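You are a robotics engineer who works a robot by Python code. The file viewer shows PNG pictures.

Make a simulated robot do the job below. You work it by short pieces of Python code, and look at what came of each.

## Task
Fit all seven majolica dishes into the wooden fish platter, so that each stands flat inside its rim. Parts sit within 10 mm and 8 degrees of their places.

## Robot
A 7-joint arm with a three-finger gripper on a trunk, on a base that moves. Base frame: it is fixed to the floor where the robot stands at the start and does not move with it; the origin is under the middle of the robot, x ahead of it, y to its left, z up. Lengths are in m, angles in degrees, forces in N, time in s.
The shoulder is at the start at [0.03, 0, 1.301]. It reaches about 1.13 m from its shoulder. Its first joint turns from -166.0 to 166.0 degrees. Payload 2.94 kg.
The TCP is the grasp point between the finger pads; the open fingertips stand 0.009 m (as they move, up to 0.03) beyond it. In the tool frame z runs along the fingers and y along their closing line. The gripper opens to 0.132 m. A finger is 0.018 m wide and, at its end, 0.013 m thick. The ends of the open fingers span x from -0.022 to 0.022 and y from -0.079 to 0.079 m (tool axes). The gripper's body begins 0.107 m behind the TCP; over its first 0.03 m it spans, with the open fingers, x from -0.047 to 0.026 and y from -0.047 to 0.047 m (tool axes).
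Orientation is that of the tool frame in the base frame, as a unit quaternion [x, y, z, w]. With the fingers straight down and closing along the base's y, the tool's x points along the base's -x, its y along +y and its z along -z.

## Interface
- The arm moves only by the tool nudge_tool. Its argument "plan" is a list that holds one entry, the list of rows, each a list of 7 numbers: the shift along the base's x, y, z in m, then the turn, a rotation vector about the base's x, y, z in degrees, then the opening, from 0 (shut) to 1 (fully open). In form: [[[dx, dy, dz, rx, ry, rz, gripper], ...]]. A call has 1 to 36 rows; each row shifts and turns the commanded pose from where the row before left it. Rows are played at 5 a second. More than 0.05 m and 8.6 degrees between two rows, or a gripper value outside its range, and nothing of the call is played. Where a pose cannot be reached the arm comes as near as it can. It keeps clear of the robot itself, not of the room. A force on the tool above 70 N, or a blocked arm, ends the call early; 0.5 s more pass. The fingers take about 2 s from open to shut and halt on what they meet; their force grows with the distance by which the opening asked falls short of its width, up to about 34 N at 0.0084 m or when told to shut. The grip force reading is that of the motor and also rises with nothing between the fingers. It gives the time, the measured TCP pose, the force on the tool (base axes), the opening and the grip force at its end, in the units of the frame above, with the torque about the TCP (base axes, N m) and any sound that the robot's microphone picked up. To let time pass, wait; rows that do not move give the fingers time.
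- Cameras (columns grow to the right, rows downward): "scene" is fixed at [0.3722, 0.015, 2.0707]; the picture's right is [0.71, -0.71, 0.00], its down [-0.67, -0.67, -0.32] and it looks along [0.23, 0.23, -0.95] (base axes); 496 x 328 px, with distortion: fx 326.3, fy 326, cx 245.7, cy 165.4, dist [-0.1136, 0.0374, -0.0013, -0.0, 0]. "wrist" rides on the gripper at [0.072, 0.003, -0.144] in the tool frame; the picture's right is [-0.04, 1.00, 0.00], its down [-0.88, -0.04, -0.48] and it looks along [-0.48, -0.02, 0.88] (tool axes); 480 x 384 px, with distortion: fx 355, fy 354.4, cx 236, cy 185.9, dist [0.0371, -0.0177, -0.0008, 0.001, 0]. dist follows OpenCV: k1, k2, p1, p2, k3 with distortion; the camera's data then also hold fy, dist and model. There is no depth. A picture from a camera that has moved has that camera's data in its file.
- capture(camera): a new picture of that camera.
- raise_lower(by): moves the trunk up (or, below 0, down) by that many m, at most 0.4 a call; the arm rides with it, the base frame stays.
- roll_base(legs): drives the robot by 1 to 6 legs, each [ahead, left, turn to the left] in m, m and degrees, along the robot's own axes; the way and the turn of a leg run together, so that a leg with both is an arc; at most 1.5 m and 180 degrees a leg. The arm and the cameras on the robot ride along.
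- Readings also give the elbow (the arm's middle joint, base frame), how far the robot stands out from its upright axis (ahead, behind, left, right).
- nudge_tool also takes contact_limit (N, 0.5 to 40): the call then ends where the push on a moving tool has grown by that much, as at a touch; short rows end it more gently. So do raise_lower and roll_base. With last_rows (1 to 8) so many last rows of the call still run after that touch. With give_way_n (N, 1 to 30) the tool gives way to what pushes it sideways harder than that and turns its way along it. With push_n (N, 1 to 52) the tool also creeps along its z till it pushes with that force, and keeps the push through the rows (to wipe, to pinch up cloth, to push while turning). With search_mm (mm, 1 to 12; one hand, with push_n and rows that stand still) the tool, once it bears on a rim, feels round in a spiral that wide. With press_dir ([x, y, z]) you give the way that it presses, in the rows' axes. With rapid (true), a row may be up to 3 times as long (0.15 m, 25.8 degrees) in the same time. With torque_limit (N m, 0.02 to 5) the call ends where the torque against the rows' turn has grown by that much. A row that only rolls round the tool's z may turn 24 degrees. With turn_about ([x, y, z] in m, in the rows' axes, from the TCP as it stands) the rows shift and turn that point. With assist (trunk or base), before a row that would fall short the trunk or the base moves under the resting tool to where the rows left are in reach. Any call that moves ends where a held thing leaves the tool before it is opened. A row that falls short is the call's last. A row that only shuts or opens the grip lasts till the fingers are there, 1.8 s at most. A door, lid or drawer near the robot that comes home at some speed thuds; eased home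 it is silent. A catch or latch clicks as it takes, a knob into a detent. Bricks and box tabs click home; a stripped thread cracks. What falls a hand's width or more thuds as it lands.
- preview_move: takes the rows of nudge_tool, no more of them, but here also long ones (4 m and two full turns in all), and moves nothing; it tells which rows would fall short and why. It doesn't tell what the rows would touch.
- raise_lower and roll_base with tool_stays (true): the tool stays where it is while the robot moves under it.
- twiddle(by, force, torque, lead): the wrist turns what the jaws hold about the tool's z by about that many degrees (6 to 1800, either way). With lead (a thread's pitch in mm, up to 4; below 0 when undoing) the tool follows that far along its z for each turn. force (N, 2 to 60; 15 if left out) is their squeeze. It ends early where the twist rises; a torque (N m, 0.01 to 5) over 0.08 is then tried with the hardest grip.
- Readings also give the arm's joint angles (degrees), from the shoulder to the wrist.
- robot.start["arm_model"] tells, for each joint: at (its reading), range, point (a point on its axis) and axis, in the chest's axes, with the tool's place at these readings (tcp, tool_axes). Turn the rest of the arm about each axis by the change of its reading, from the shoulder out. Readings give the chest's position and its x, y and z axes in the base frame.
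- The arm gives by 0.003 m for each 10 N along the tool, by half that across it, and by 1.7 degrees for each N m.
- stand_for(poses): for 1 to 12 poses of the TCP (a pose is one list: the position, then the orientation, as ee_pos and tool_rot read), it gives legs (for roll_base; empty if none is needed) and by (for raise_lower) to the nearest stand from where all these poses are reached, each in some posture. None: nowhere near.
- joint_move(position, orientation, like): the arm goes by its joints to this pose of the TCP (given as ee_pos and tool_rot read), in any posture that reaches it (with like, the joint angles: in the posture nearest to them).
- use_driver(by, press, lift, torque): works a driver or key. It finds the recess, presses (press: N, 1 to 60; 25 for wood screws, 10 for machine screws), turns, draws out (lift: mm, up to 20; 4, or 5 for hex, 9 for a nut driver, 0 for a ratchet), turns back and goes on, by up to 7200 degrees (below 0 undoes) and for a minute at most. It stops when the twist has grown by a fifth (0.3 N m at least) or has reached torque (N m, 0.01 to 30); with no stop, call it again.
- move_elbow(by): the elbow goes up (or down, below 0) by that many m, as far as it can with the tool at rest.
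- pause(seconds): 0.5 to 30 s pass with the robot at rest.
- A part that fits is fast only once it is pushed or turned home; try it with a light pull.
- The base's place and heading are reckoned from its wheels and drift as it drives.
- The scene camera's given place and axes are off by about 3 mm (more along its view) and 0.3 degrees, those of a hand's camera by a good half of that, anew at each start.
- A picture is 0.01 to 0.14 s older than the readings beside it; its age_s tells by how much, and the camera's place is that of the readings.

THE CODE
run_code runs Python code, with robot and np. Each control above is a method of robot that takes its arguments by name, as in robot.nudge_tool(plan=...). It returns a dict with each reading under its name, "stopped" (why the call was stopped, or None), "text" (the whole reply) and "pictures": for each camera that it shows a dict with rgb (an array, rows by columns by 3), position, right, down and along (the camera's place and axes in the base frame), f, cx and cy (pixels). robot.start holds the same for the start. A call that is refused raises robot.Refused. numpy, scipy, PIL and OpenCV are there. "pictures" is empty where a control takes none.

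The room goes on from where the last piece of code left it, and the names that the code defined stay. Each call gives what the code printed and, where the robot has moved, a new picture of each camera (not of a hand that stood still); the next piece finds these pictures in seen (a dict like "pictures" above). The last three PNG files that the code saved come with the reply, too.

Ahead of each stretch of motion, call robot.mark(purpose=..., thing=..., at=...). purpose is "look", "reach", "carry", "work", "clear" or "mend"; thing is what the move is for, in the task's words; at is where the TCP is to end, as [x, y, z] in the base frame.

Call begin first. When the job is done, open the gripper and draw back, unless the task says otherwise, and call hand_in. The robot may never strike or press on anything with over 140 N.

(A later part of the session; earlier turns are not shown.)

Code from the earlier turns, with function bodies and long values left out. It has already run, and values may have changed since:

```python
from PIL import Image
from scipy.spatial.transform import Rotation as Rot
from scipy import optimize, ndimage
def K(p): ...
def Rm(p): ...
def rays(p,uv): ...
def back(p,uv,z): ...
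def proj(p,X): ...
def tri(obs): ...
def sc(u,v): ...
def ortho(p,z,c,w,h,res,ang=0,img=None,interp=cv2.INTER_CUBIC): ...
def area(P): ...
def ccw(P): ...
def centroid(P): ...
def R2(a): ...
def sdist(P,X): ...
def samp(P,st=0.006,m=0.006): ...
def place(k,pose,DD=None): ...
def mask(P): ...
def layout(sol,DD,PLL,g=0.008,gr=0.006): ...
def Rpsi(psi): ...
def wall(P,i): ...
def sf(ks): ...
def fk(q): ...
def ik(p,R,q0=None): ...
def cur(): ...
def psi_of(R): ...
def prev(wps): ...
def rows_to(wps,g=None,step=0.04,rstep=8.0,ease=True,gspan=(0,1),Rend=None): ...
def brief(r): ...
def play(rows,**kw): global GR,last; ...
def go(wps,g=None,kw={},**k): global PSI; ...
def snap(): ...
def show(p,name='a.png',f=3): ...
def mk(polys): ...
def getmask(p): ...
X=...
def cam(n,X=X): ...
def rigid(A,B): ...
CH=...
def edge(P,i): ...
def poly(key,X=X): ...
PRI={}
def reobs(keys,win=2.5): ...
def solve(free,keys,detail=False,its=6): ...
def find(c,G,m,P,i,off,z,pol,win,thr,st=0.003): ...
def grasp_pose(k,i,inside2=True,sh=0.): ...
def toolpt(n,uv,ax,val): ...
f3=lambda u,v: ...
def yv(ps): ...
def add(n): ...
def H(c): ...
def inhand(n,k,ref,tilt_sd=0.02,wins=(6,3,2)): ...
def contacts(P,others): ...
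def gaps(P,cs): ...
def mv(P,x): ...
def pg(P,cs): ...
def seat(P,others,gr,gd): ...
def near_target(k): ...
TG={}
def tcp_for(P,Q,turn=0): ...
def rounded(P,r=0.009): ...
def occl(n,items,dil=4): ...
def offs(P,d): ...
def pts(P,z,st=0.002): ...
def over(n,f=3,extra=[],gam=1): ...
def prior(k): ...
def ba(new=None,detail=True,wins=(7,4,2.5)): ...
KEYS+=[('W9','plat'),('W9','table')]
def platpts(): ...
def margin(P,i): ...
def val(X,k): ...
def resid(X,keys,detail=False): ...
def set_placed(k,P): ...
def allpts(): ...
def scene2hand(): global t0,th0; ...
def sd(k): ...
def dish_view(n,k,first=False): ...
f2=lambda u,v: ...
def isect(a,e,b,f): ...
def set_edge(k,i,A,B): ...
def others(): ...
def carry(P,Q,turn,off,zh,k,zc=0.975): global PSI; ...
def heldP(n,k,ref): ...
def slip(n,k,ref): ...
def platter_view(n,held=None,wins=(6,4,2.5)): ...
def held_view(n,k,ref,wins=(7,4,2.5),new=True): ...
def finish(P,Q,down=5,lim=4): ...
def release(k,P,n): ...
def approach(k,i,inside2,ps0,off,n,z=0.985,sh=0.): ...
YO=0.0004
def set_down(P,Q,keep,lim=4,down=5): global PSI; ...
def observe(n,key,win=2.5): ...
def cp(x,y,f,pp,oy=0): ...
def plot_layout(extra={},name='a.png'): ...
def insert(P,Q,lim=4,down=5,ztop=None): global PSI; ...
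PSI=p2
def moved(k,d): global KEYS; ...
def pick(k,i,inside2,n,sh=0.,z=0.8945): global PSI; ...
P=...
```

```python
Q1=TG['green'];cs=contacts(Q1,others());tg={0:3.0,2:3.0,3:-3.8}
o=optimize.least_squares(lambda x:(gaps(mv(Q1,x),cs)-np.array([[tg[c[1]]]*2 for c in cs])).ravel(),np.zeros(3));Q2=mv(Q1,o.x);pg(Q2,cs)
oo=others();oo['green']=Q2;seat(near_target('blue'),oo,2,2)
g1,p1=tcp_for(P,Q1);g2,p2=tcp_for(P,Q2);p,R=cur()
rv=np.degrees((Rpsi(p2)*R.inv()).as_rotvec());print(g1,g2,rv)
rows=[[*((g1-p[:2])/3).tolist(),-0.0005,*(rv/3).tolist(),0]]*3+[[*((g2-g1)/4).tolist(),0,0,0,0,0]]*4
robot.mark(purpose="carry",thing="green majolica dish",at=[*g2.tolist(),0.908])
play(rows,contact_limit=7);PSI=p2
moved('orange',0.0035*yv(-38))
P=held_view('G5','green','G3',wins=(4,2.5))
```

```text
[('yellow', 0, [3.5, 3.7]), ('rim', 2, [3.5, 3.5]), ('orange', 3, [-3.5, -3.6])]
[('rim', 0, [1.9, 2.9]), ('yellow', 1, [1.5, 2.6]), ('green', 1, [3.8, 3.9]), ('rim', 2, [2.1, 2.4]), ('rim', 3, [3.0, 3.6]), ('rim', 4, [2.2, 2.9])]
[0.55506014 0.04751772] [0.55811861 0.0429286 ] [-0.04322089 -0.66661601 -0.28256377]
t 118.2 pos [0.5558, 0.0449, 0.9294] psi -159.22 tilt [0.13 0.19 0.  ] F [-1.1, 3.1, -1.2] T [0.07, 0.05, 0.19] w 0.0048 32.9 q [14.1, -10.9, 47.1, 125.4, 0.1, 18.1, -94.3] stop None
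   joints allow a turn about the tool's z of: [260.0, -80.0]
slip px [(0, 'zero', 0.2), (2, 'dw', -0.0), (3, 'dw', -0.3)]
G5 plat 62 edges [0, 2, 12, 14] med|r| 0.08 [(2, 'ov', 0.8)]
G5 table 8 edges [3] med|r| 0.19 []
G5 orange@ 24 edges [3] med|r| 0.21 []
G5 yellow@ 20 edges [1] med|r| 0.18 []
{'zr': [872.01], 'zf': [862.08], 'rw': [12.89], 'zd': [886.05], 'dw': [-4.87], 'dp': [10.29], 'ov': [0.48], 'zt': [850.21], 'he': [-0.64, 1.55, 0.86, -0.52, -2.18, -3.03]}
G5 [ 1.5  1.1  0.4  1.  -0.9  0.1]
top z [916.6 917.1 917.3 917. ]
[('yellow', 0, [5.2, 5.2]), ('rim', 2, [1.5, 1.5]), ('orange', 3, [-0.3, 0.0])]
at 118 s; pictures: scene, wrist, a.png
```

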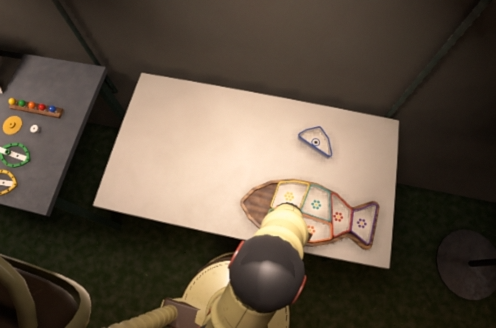

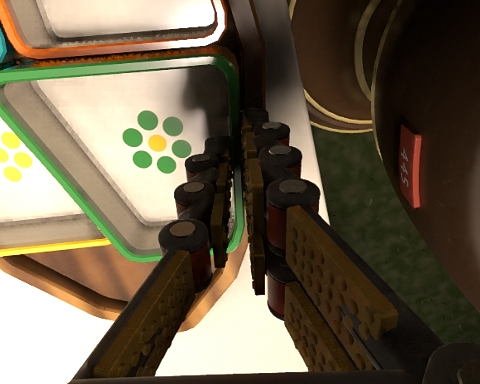

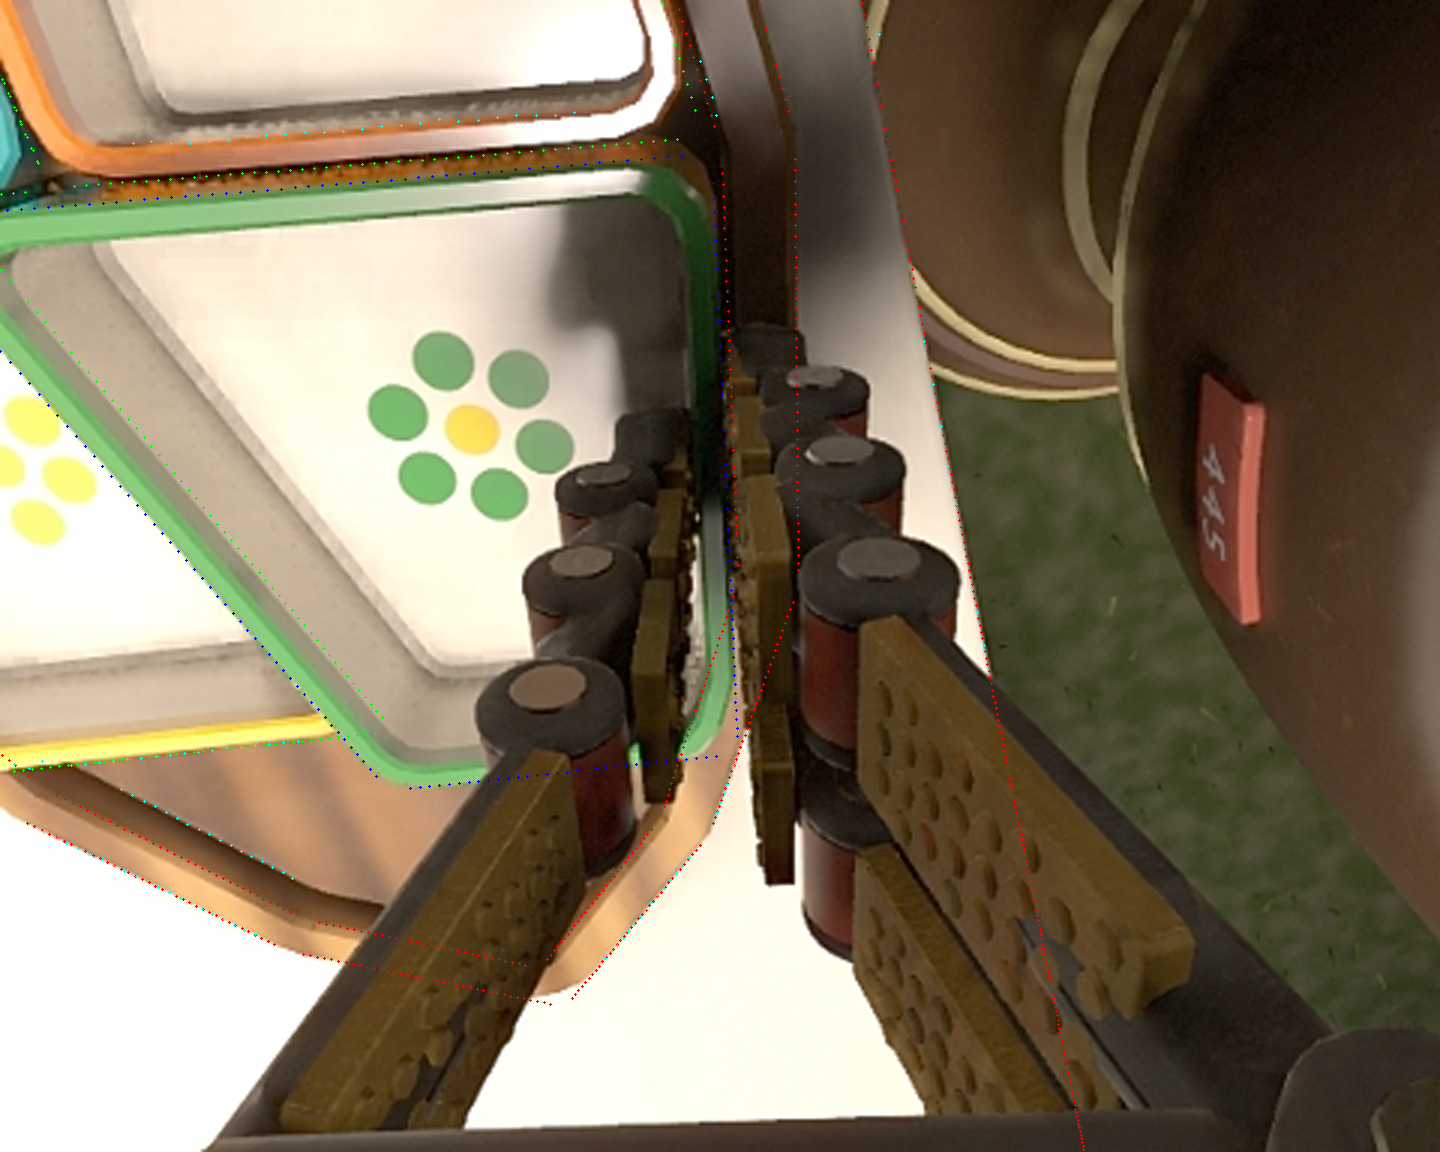

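```python
Q=P[:,:2]+0.0009*yv(113)+0.0012*yv(23)
insert(P,Q)
P=held_view('G6','green','G3',wins=(4,2.5))
```

```text
shift [0.8 1.3] 0.0 -17.7
t 120.8 pos [0.5566, 0.0471, 0.9092] psi -159.54 tilt [-0.03  0.16 -0.  ] F [-0.1, 0.9, -1.8] T [-0.02, 0.04, 0.03] w 0.0048 33.0 q [13.8, -8.4, 49.4, 123.8, -0.5, 15.1, -93.1] stop stopped in row 10: the force on the tool changed by as much as was asked; the commanded pose now lies on the row's line, as far along as the tool got
   joints allow a turn about the tool's z of: [260.0, -80.0]
   stopped in row 10: the force on the tool changed by as much as was asked; the commanded pose now lies on the row's line, as far along as the tool got
slip px [(0, 'zero', 2.2), (2, 'dw', -0.0), (3, 'dw', -0.4)]
G6 plat 79 edges [0, 2, 12, 14] med|r| 0.12 [(2, 'ov', 0.6)]
G6 table 9 edges [3] med|r| 0.17 []
G6 yellow@ 40 edges [1, 2] med|r| 0.12 []
{'zr': [872.03], 'zf': [862.03], 'rw': [12.85], 'zd': [886.01], 'dw': [-4.87], 'dp': [10.27], 'ov': [0.54], 'zt': [850.2], 'he': [-0.7, 1.58, 0.88, -0.64, -2.29, -3.1]}
G6 [ 0.3  0.5  0.3  0.1  0.3 -0.2]
top z [896.1 896.3 896.6 896.7]
[('yellow', 0, [3.5, 3.4]), ('rim', 2, [3.2, 2.9]), ('orange', 3, [-0.6, -0.8])]
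at 121 s; pictures: scene, wrist, a.png
```

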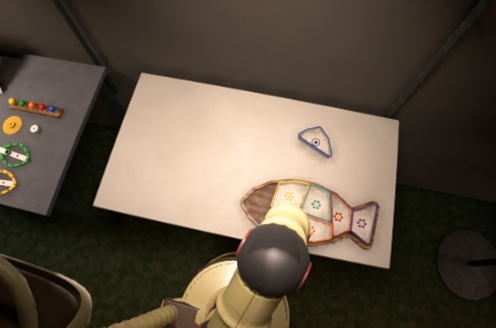

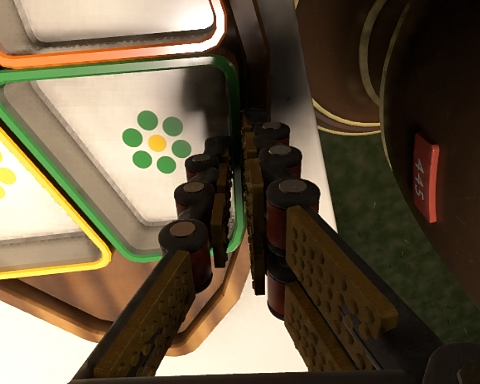

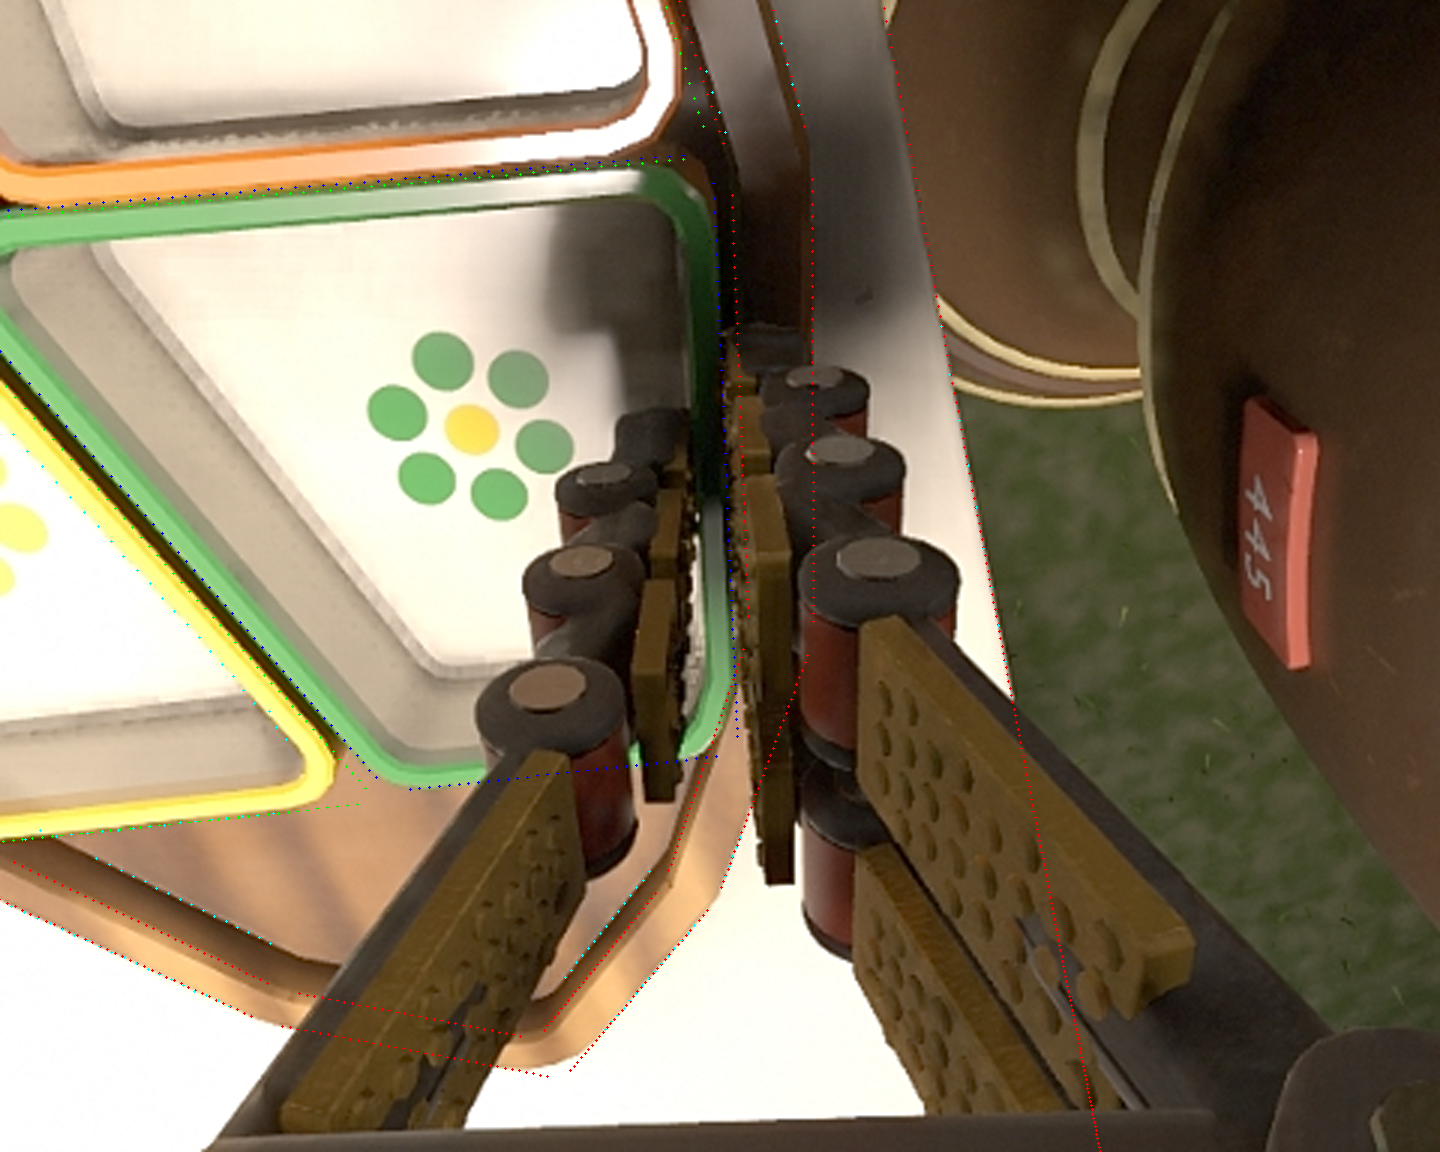

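```python
release('green',P,'G7')
Pb=X['blue'];a,e,nn,L=edge(Pb,4);g0_=wall(Pb,4)[0];shb=(L/2+0.002)-(g0_-a)@e
g,ps=grasp_pose('blue',4,False,shb);print(L,shb,g,ps);g=g-YO*yv(ps);p,_=cur()
robot.mark(purpose="reach",thing="blue majolica dish",at=[*g.tolist(),0.897])
go([(*p[:2],0.965,PSI),(*(p[:2]*.88+g*.12),0.985,PSI+(ps-PSI)*.12),(*(p[:2]*.06+g*.94),0.97,ps+2),(*g,0.94,ps)],step=0.04,rstep=8.4)
add('B1');dish_view('B1','blue')
seat(near_target('blue'),others(),2,2);
```

```text
t 121.7 pos [0.5565, 0.0472, 0.9089] psi -159.54 tilt [-0.03  0.16 -0.  ] F [-0.9, 0.1, -0.5] T [0.0, -0.01, 0.01] w 0.0331 0.1 q [13.7, -8.3, 49.4, 123.7, -0.7, 15.1, -92.9] stop None
   mean force: [0.06, -0.48, -0.13]
   joints allow a turn about the tool's z of: [260.0, -80.0]
G7 plat 111 edges [0, 1, 2, 12, 13, 14] med|r| 0.12 []
G7 yellow@ 38 edges [1, 2] med|r| 0.13 []
G7 green@ 54 edges [1, 2, 3] med|r| 0.12 []
{'zr': [872.01], 'zf': [861.92], 'rw': [12.8], 'zd': [885.96], 'dw': [-4.87], 'dp': [10.27], 'ov': [0.62], 'zt': [850.11], 'he': [-0.77, 1.62, 0.89, -0.8, -2.43, -3.15]}
G7 [ 0.2  0.5  0.2 -0.1  0.1  0.2]
purple [('rim', 0, [2.1, 2.0]), ('rim', 1, [1.6, 1.8]), ('red', 2, [1.4, 0.7]), ('rim', 3, [0.2, 0.4])]
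red [('purple', 0, [0.7, 1.4]), ('rim', 1, [0.9, 1.4]), ('orange', 2, [0.1, -0.6]), ('teal', 2, [-1.6, -0.2]), ('rim', 3, [2.7, 2.0])]
orange [('rim', 0, [0.7, 0.7]), ('red', 1, [-0.8, -0.0]), ('teal', 2, [-0.1, -0.0]), ('green', 3, [-0.4, -0.3]), ('rim', 4, [1.3, 1.1])]
teal [('rim', 0, [2.7, 2.3]), ('rim', 1, [3.1, 2.9]), ('yellow', 2, [1.1, 0.8]), ('orange', 3, [-0.0, -0.1]), ('red', 4, [-0.4, -1.6])]
yellow [('rim', 0, [0.2, 0.9]), ('green', 2, [3.5, 3.5]), ('teal', 3, [0.9, 1.1]), ('rim', 4, [-0.1, 0.4])]
green [('yellow', 0, [3.5, 3.5]), ('rim', 2, [3.2, 2.8]), ('orange', 3, [-0.2, -0.4])]
0.06148649166278712 0.0017971311211554403 [0.95918919 0.23447825] 60.050772779513714
t 126.5 pos [0.9576, 0.231, 0.9403] psi 60.09 tilt [0.17 0.19 0.  ] F [-0.6, -0.2, 0.6] T [0.0, -0.01, -0.02] w 0.0331 0.0 q [9.0, 42.7, 23.0, 60.1, 0.2, 54.1, 51.4] stop None
   joints allow a turn about the tool's z of: [120.0, -220.0]
B1 blue 145 edges [0, 1, 2, 3, 4] med|r| 0.1 [(4, 'zero', 1.7)]
B1 table 19 edges [1] med|r| 0.01 []
{'zr': [871.85], 'zf': [861.75], 'rw': [12.82], 'zd': [885.95], 'dw': [-4.88], 'dp': [10.24], 'ov': [0.63], 'zt': [849.98], 'he': [-0.73, 1.51, 0.84, -0.87, -2.25, -3.33]}
B1 [-1.2  0.6 -0.9  0.5  1.5  0.3]
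[('rim', 0, [2.3, 2.8]), ('yellow', 1, [1.9, 2.9]), ('green', 1, [3.7, 3.8]), ('rim', 2, [2.4, 2.6]), ('rim', 3, [3.1, 3.6]), ('rim', 4, [2.3, 2.8])]
at 127 s; pictures: scene, wrist, a.png, B1.png
```

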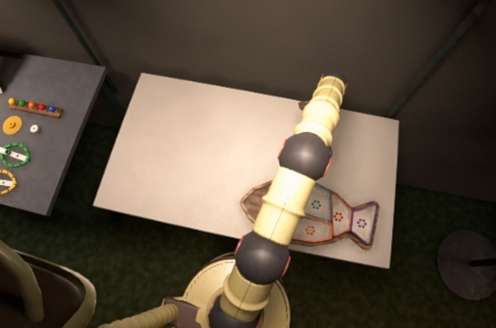

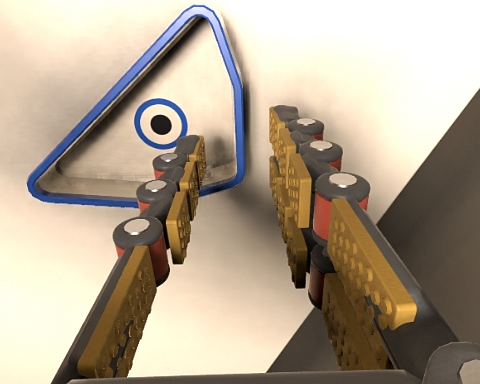

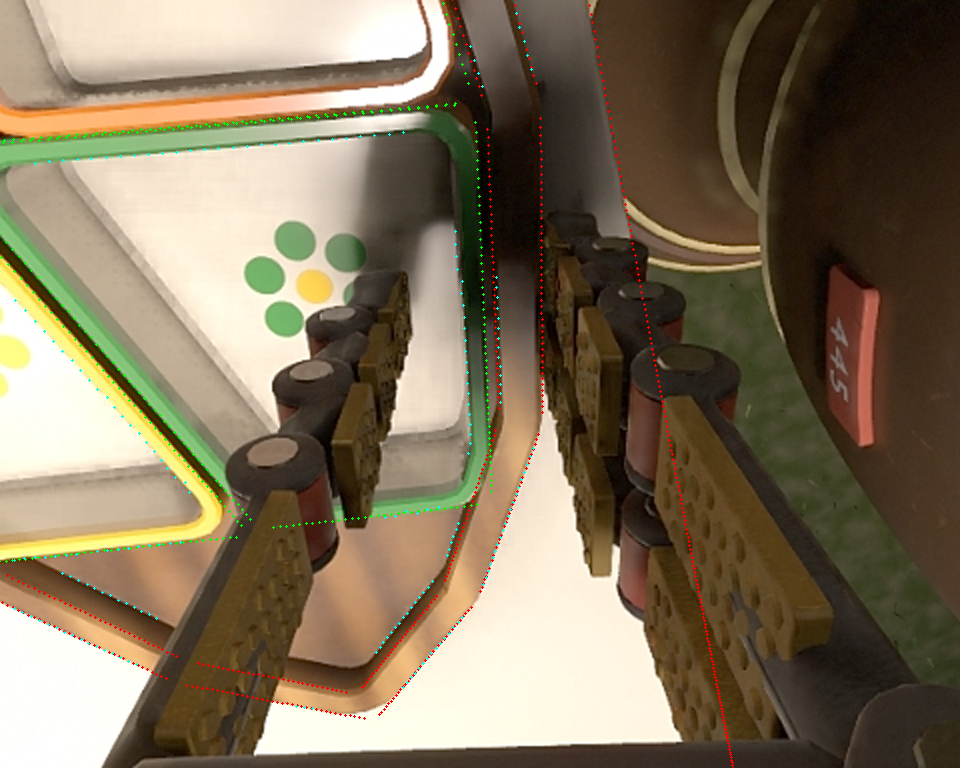

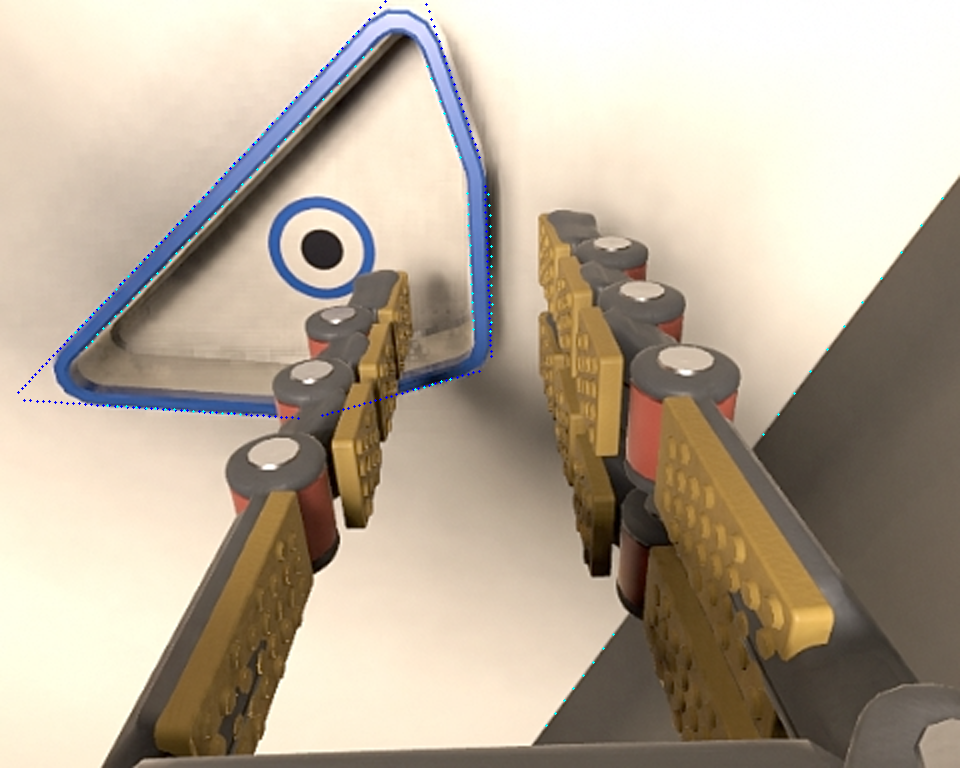

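```python
P=pick('blue',4,False,'B',sh=shb-0.001,z=0.897)
TG['blue']=seat(near_target('blue'),others(),2.5,2.5)
```

```text
t 128.0 pos [0.9622, 0.2345, 0.8957] psi 60.2 tilt [ 0.3 -0.2 -0. ] F [0.5, -0.4, 0.4] T [0.01, 0.02, -0.04] w 0.0331 0.0 q [8.7, 46.4, 23.6, 58.4, -0.4, 51.3, 51.9] stop None
   joints allow a turn about the tool's z of: [120.0, -220.0]
B2 blue 134 edges [0, 1, 2, 3, 4] med|r| 0.1 []
B2 table 10 edges [1] med|r| 0.09 []
{'zr': [871.87], 'zf': [861.77], 'rw': [12.81], 'zd': [886.08], 'dw': [-4.88], 'dp': [10.21], 'ov': [0.63], 'zt': [850.0], 'he': [-0.74, 1.49, 0.82, -0.85, -2.31, -3.49]}
B2 [-0.6  0.5 -0.9  1.3  0.5  0.6]
off -2.2 -0.35
t 129.4 pos [0.9624, 0.2343, 0.8959] psi 60.09 tilt [ 0.44 -0.12 -0.  ] F [-0.5, -0.4, 0.3] T [-0.01, -0.07, -0.01] w 0.0049 33.3 q [8.7, 46.5, 23.6, 58.3, -0.5, 51.5, 52.0] stop None
   mean force: [-0.22, -0.31, 0.19]
   joints allow a turn about the tool's z of: [120.0, -220.0]
hB3 blue 105 edges [0, 1, 2, 4] med|r| 0.04 []
top z [886.3 886.2 887.  886.7 886.4] tilt [-0.01  0.25] j [-1.6 -1.7 -0.1  4.4  0.2 -4.1]
hB3 blue 110 edges [0, 1, 2, 4] med|r| 0.02 []
{'zr': [871.86], 'zf': [861.77], 'rw': [12.82], 'zd': [886.08], 'dw': [-4.87], 'dp': [10.2], 'ov': [0.63], 'zt': [850.01], 'he': [-0.74, 1.48, 0.82, -0.83, -2.28, -3.47]}
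hB3 [-1.5 -1.5 -0.2  3.4  0.6 -4.2]
[[1.7, 1.1], [1.6, 0.9], [2.4, 1.0], [2.1, 1.3], [1.8, 1.3]]
[('rim', 0, [2.5, 2.9]), ('yellow', 1, [1.8, 2.8]), ('green', 1, [3.7, 3.8]), ('rim', 2, [2.3, 2.7]), ('rim', 3, [3.2, 3.6]), ('rim', 4, [2.7, 2.9])]
at 129 s; pictures: scene, wrist, B2.png, a.png
```

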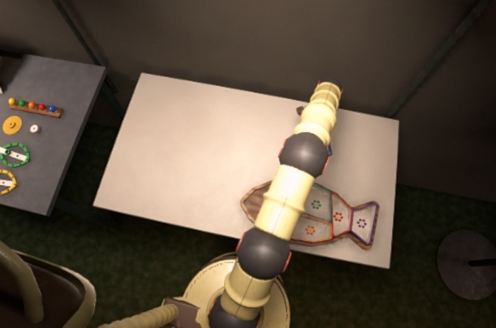

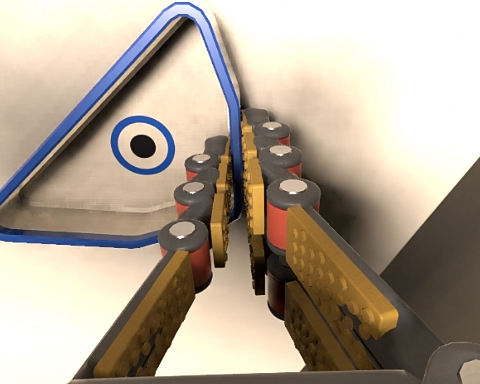

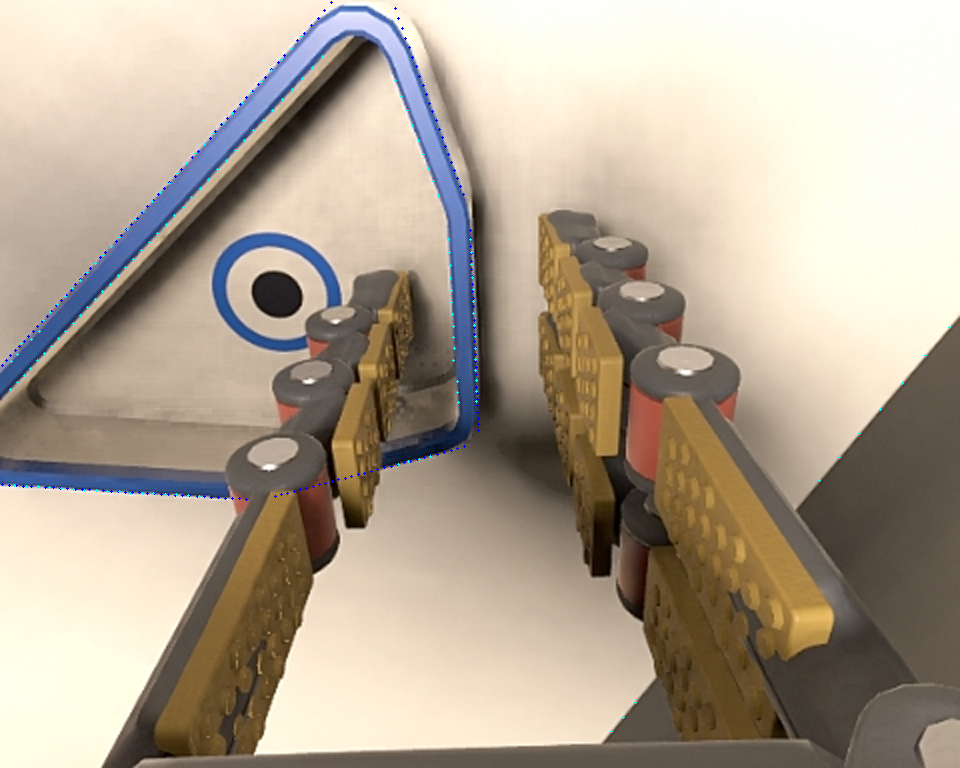

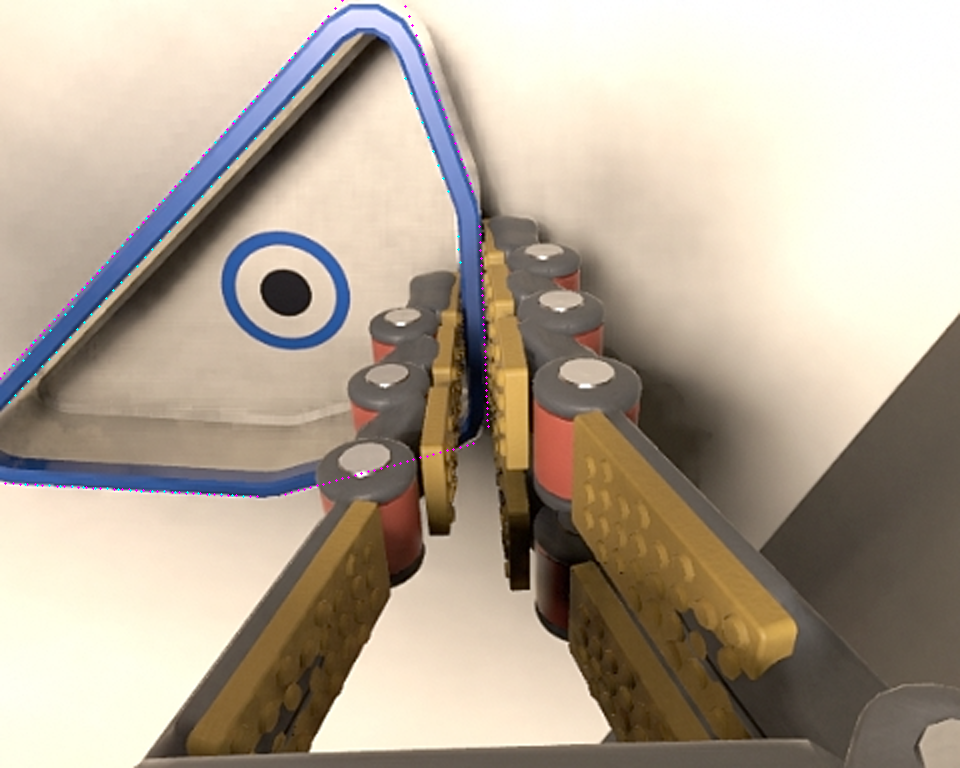

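```python
if carry(P,TG['blue'],107,0.012*yv(118),0.93,'blue',zc=0.975):
    P=held_view('B4','blue','B3',wins=(4,2.5))
    TG['blue']=seat(near_target('blue'),others(),2.5,2.5)
```

```text
18 [0.54601928 0.17844188] 166.08949864664157 every row is in reach
t 133.5 pos [0.5395, 0.1904, 0.9313] psi 166.1 tilt [-0.57 -0.01  0.  ] F [-0.6, -0.4, -1.5] T [0.01, 0.1, 0.0] w 0.0049 33.0 q [-9.7, -4.9, 45.4, 117.6, 1.2, 22.1, -37.0] stop None
   joints allow a turn about the tool's z of: [210.0, -130.0]
slip px [(0, 'dw', -0.1), (1, 'dw', 0.1), (1, 'zero', -0.1), (2, 'zero', -0.1), (4, 'dw', 2.1)]
B4 plat 4 edges [14] med|r| 0.63 [(14, 'rw', -0.6)]
B4 table 6 edges [3] med|r| 0.15 []
B4 yellow@ 18 edges [1, 2] med|r| 0.04 []
{'zr': [872.02], 'zf': [861.91], 'rw': [12.8], 'zd': [886.07], 'dw': [-4.87], 'dp': [10.18], 'ov': [0.63], 'zt': [850.1], 'he': [-0.69, 1.53, 0.87, -0.75, -2.14, -3.39]}
B4 [-0.4  1.4 -0.2  1.2 -0.2 -1.5]
top z [920.4 920.2 918.  919.3 920.3]
[('rim', 0, [-1.7, -1.5]), ('rim', 2, [-8.3, -8.1]), ('rim', 3, [-10.3, -10.0]), ('rim', 4, [-5.4, -5.3])]
[('rim', 0, [2.4, 2.9]), ('yellow', 1, [1.7, 2.7]), ('green', 1, [3.7, 3.7]), ('rim', 2, [2.2, 2.6]), ('rim', 3, [3.2, 3.5]), ('rim', 4, [2.6, 2.8])]
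at 133 s; pictures: scene, wrist, a.png
```

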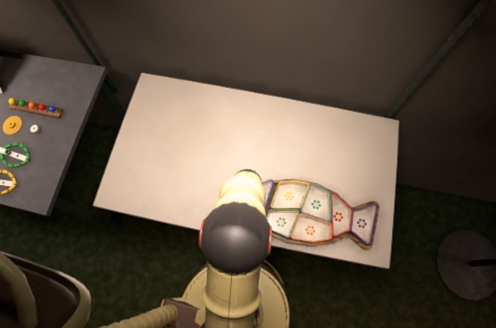

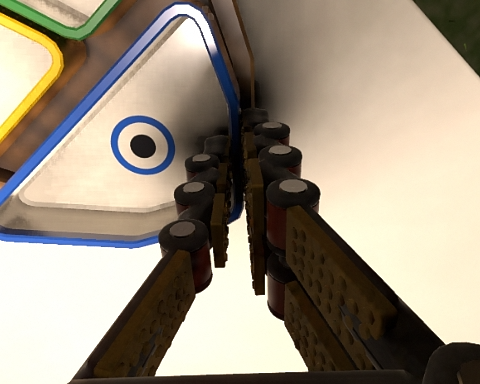

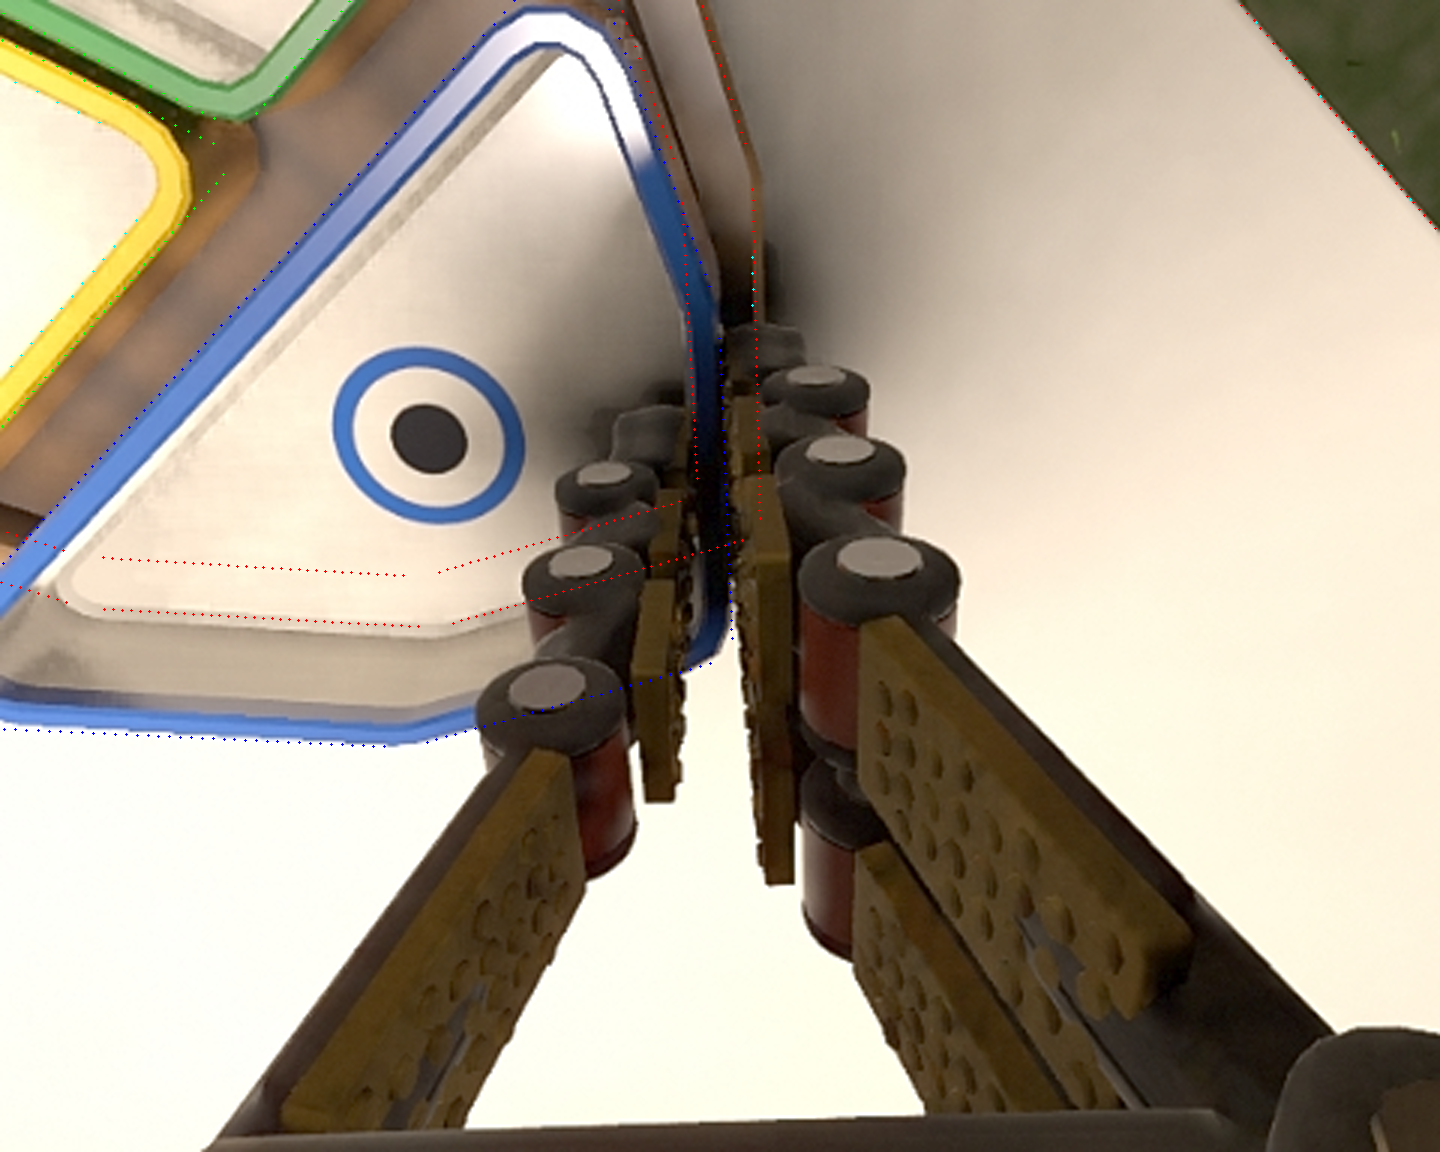

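```python
g,ps=tcp_for(P,TG['blue']);p,R=cur()
rv=np.degrees((Rpsi(ps)*Rot.from_rotvec([0.003,0,0])*R.inv()).as_rotvec());print(g,rv)
play([[*((g-p[:2])/3).tolist(),-0.0007,*(rv/3).tolist(),0]]*3,contact_limit=5);PSI=ps
P=held_view('B5','blue','B3',wins=(5,3,2.5))
```

```text
[0.54439273 0.17687071] [-0.18951078 -0.72064779  0.14611056]
t 134.6 pos [0.5444, 0.176, 0.9281] psi 166.1 tilt [0.18 0.14 0.  ] F [-1.2, -0.8, -1.3] T [0.03, 0.13, 0.01] w 0.0049 32.9 q [-8.0, -5.3, 45.8, 118.3, -0.7, 21.0, -36.9] stop None
   joints allow a turn about the tool's z of: [210.0, -130.0]
slip px [(0, 'dw', -0.2), (1, 'dw', 0.1), (1, 'zero', 1.4), (2, 'zero', -0.1), (4, 'dw', 2.1)]
B5 plat 11 edges [0] med|r| 0.25 []
B5 table 7 edges [3] med|r| 0.16 []
B5 yellow@ 28 edges [1, 2] med|r| 0.29 []
B5 green@ 10 edges [1] med|r| 0.12 []
{'zr': [871.87], 'zf': [861.76], 'rw': [12.81], 'zd': [886.15], 'dw': [-4.87], 'dp': [10.37], 'ov': [0.68], 'zt': [850.03], 'he': [-0.77, 1.53, 0.85, -0.89, -2.52, -3.38]}
B5 [ 0.1  0.1 -1.3 -0.1  0.7  2.5]
top z [916.9 917.2 916.  916.2 916.5]
[('rim', 0, [2.1, 2.6]), ('yellow', 1, [0.7, 2.0]), ('green', 1, [1.7, 2.0]), ('rim', 2, [3.8, 4.4]), ('rim', 3, [4.8, 5.3]), ('rim', 4, [2.6, 3.0])]
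at 135 s; pictures: scene, wrist, a.png
```

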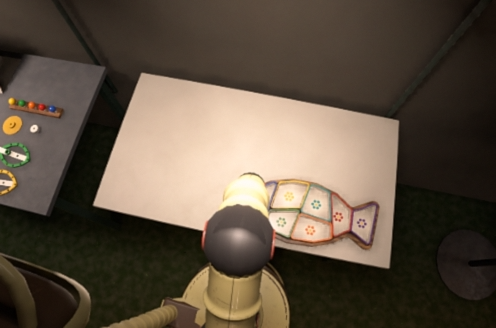

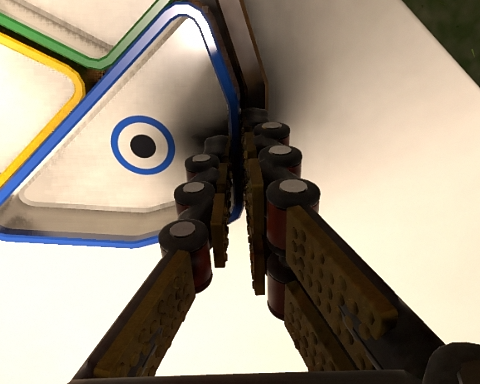

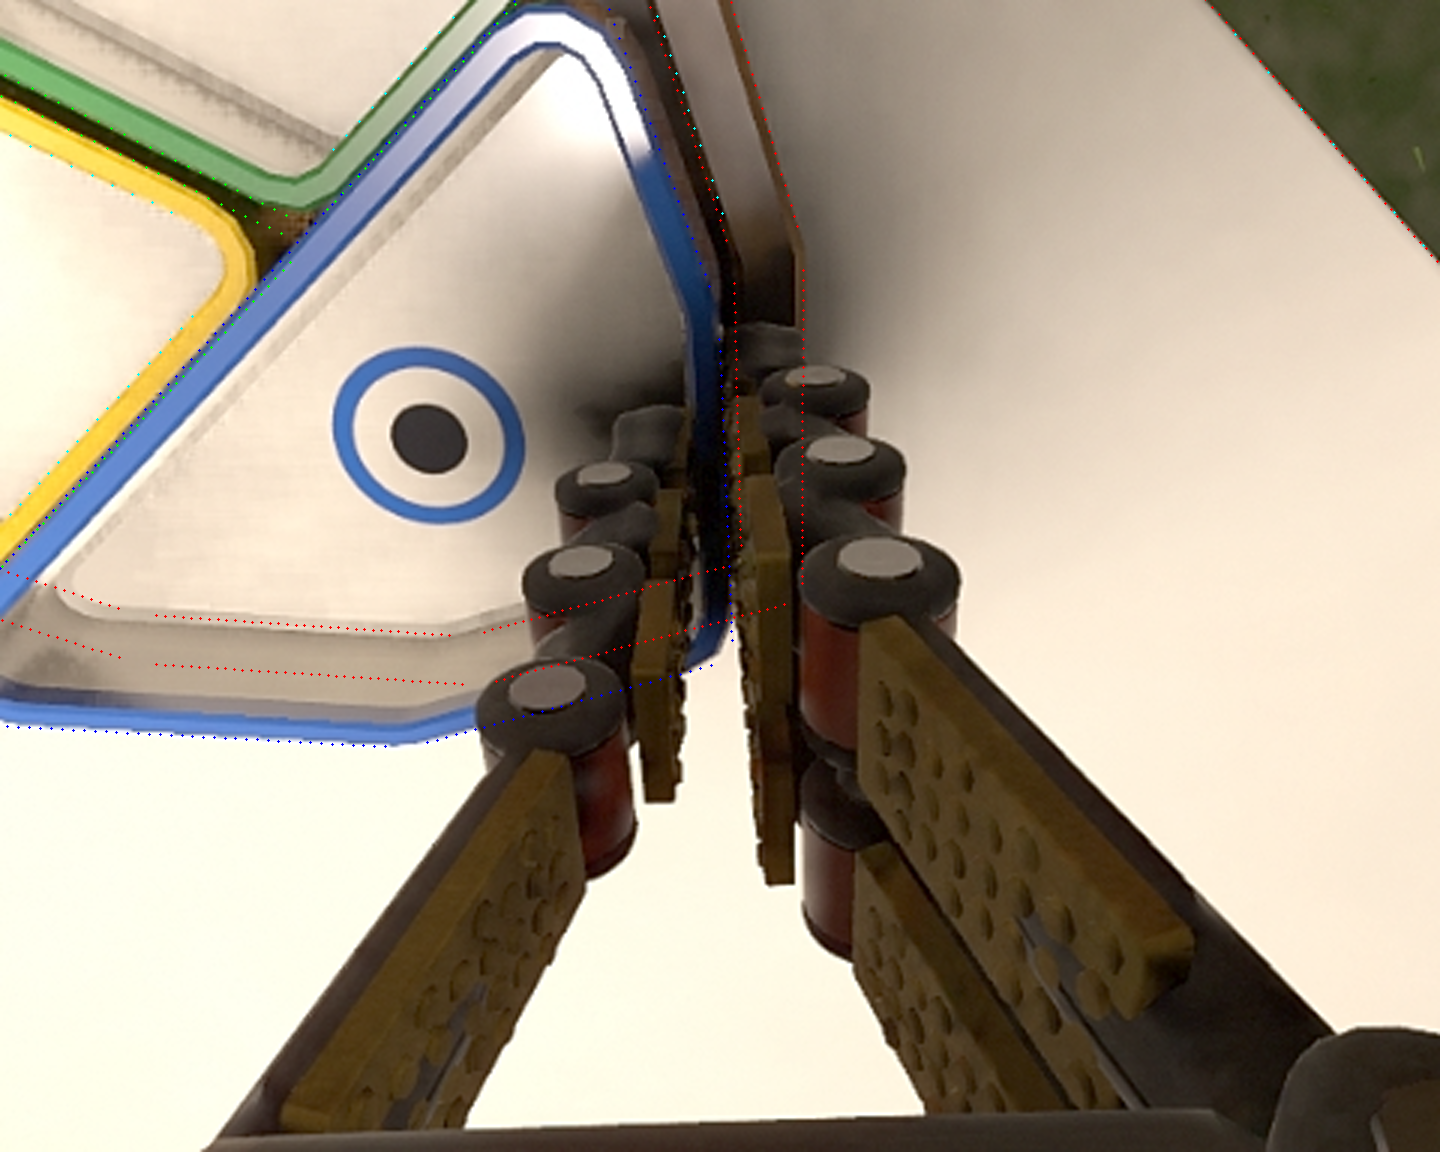

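```python
TG['blue']=seat(P[:,:2],others(),2.5,2.5)
insert(P,TG['blue'])
P=held_view('B6','blue','B3',wins=(4,2.5))
```

```text
[('rim', 0, [2.5, 2.8]), ('yellow', 1, [2.2, 2.9]), ('green', 1, [3.4, 3.5]), ('rim', 2, [2.4, 2.6]), ('rim', 3, [3.2, 3.4]), ('rim', 4, [2.7, 2.8])]
shift [0.5 2. ] -0.35 -17.1
t 137.1 pos [0.5439, 0.1775, 0.9064] psi 165.94 tilt [ 0.32 -0.04 -0.  ] F [0.7, -0.4, -1.6] T [0.09, 0.03, 0.0] w 0.0049 32.9 q [-8.3, -3.0, 47.7, 117.0, -0.8, 17.8, -36.4] stop stopped in row 10: the force on the tool changed by as much as was asked; the commanded pose now lies on the row's line, as far along as the tool got
   joints allow a turn about the tool's z of: [210.0, -130.0]
   stopped in row 10: the force on the tool changed by as much as was asked; the commanded pose now lies on the row's line, as far along as the tool got
slip px [(0, 'dw', -0.0), (1, 'dw', 0.1), (1, 'zero', 1.4), (2, 'zero', -0.0), (4, 'dw', 2.1)]
B6 table 4 edges [3] med|r| 0.11 []
B6 yellow@ 14 edges [1, 2] med|r| 0.09 []
B6 green@ 9 edges [1] med|r| 0.06 []
{'zr': [871.88], 'zf': [861.77], 'rw': [12.81], 'zd': [886.17], 'dw': [-4.88], 'dp': [10.39], 'ov': [0.68], 'zt': [850.04], 'he': [-0.79, 1.53, 0.85, -0.89, -2.59, -3.4]}
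B6 [ 0.  -0.  -0.6 -0.   0.   0.7]
top z [895.6 895.8 895.7 895.5 895.4]
[('rim', 0, [2.2, 2.7]), ('yellow', 1, [3.1, 4.1]), ('green', 1, [3.9, 4.3]), ('rim', 2, [1.6, 2.0]), ('rim', 3, [2.3, 2.7]), ('rim', 4, [2.1, 2.4])]
at 137 s; pictures: scene, wrist, a.png
```

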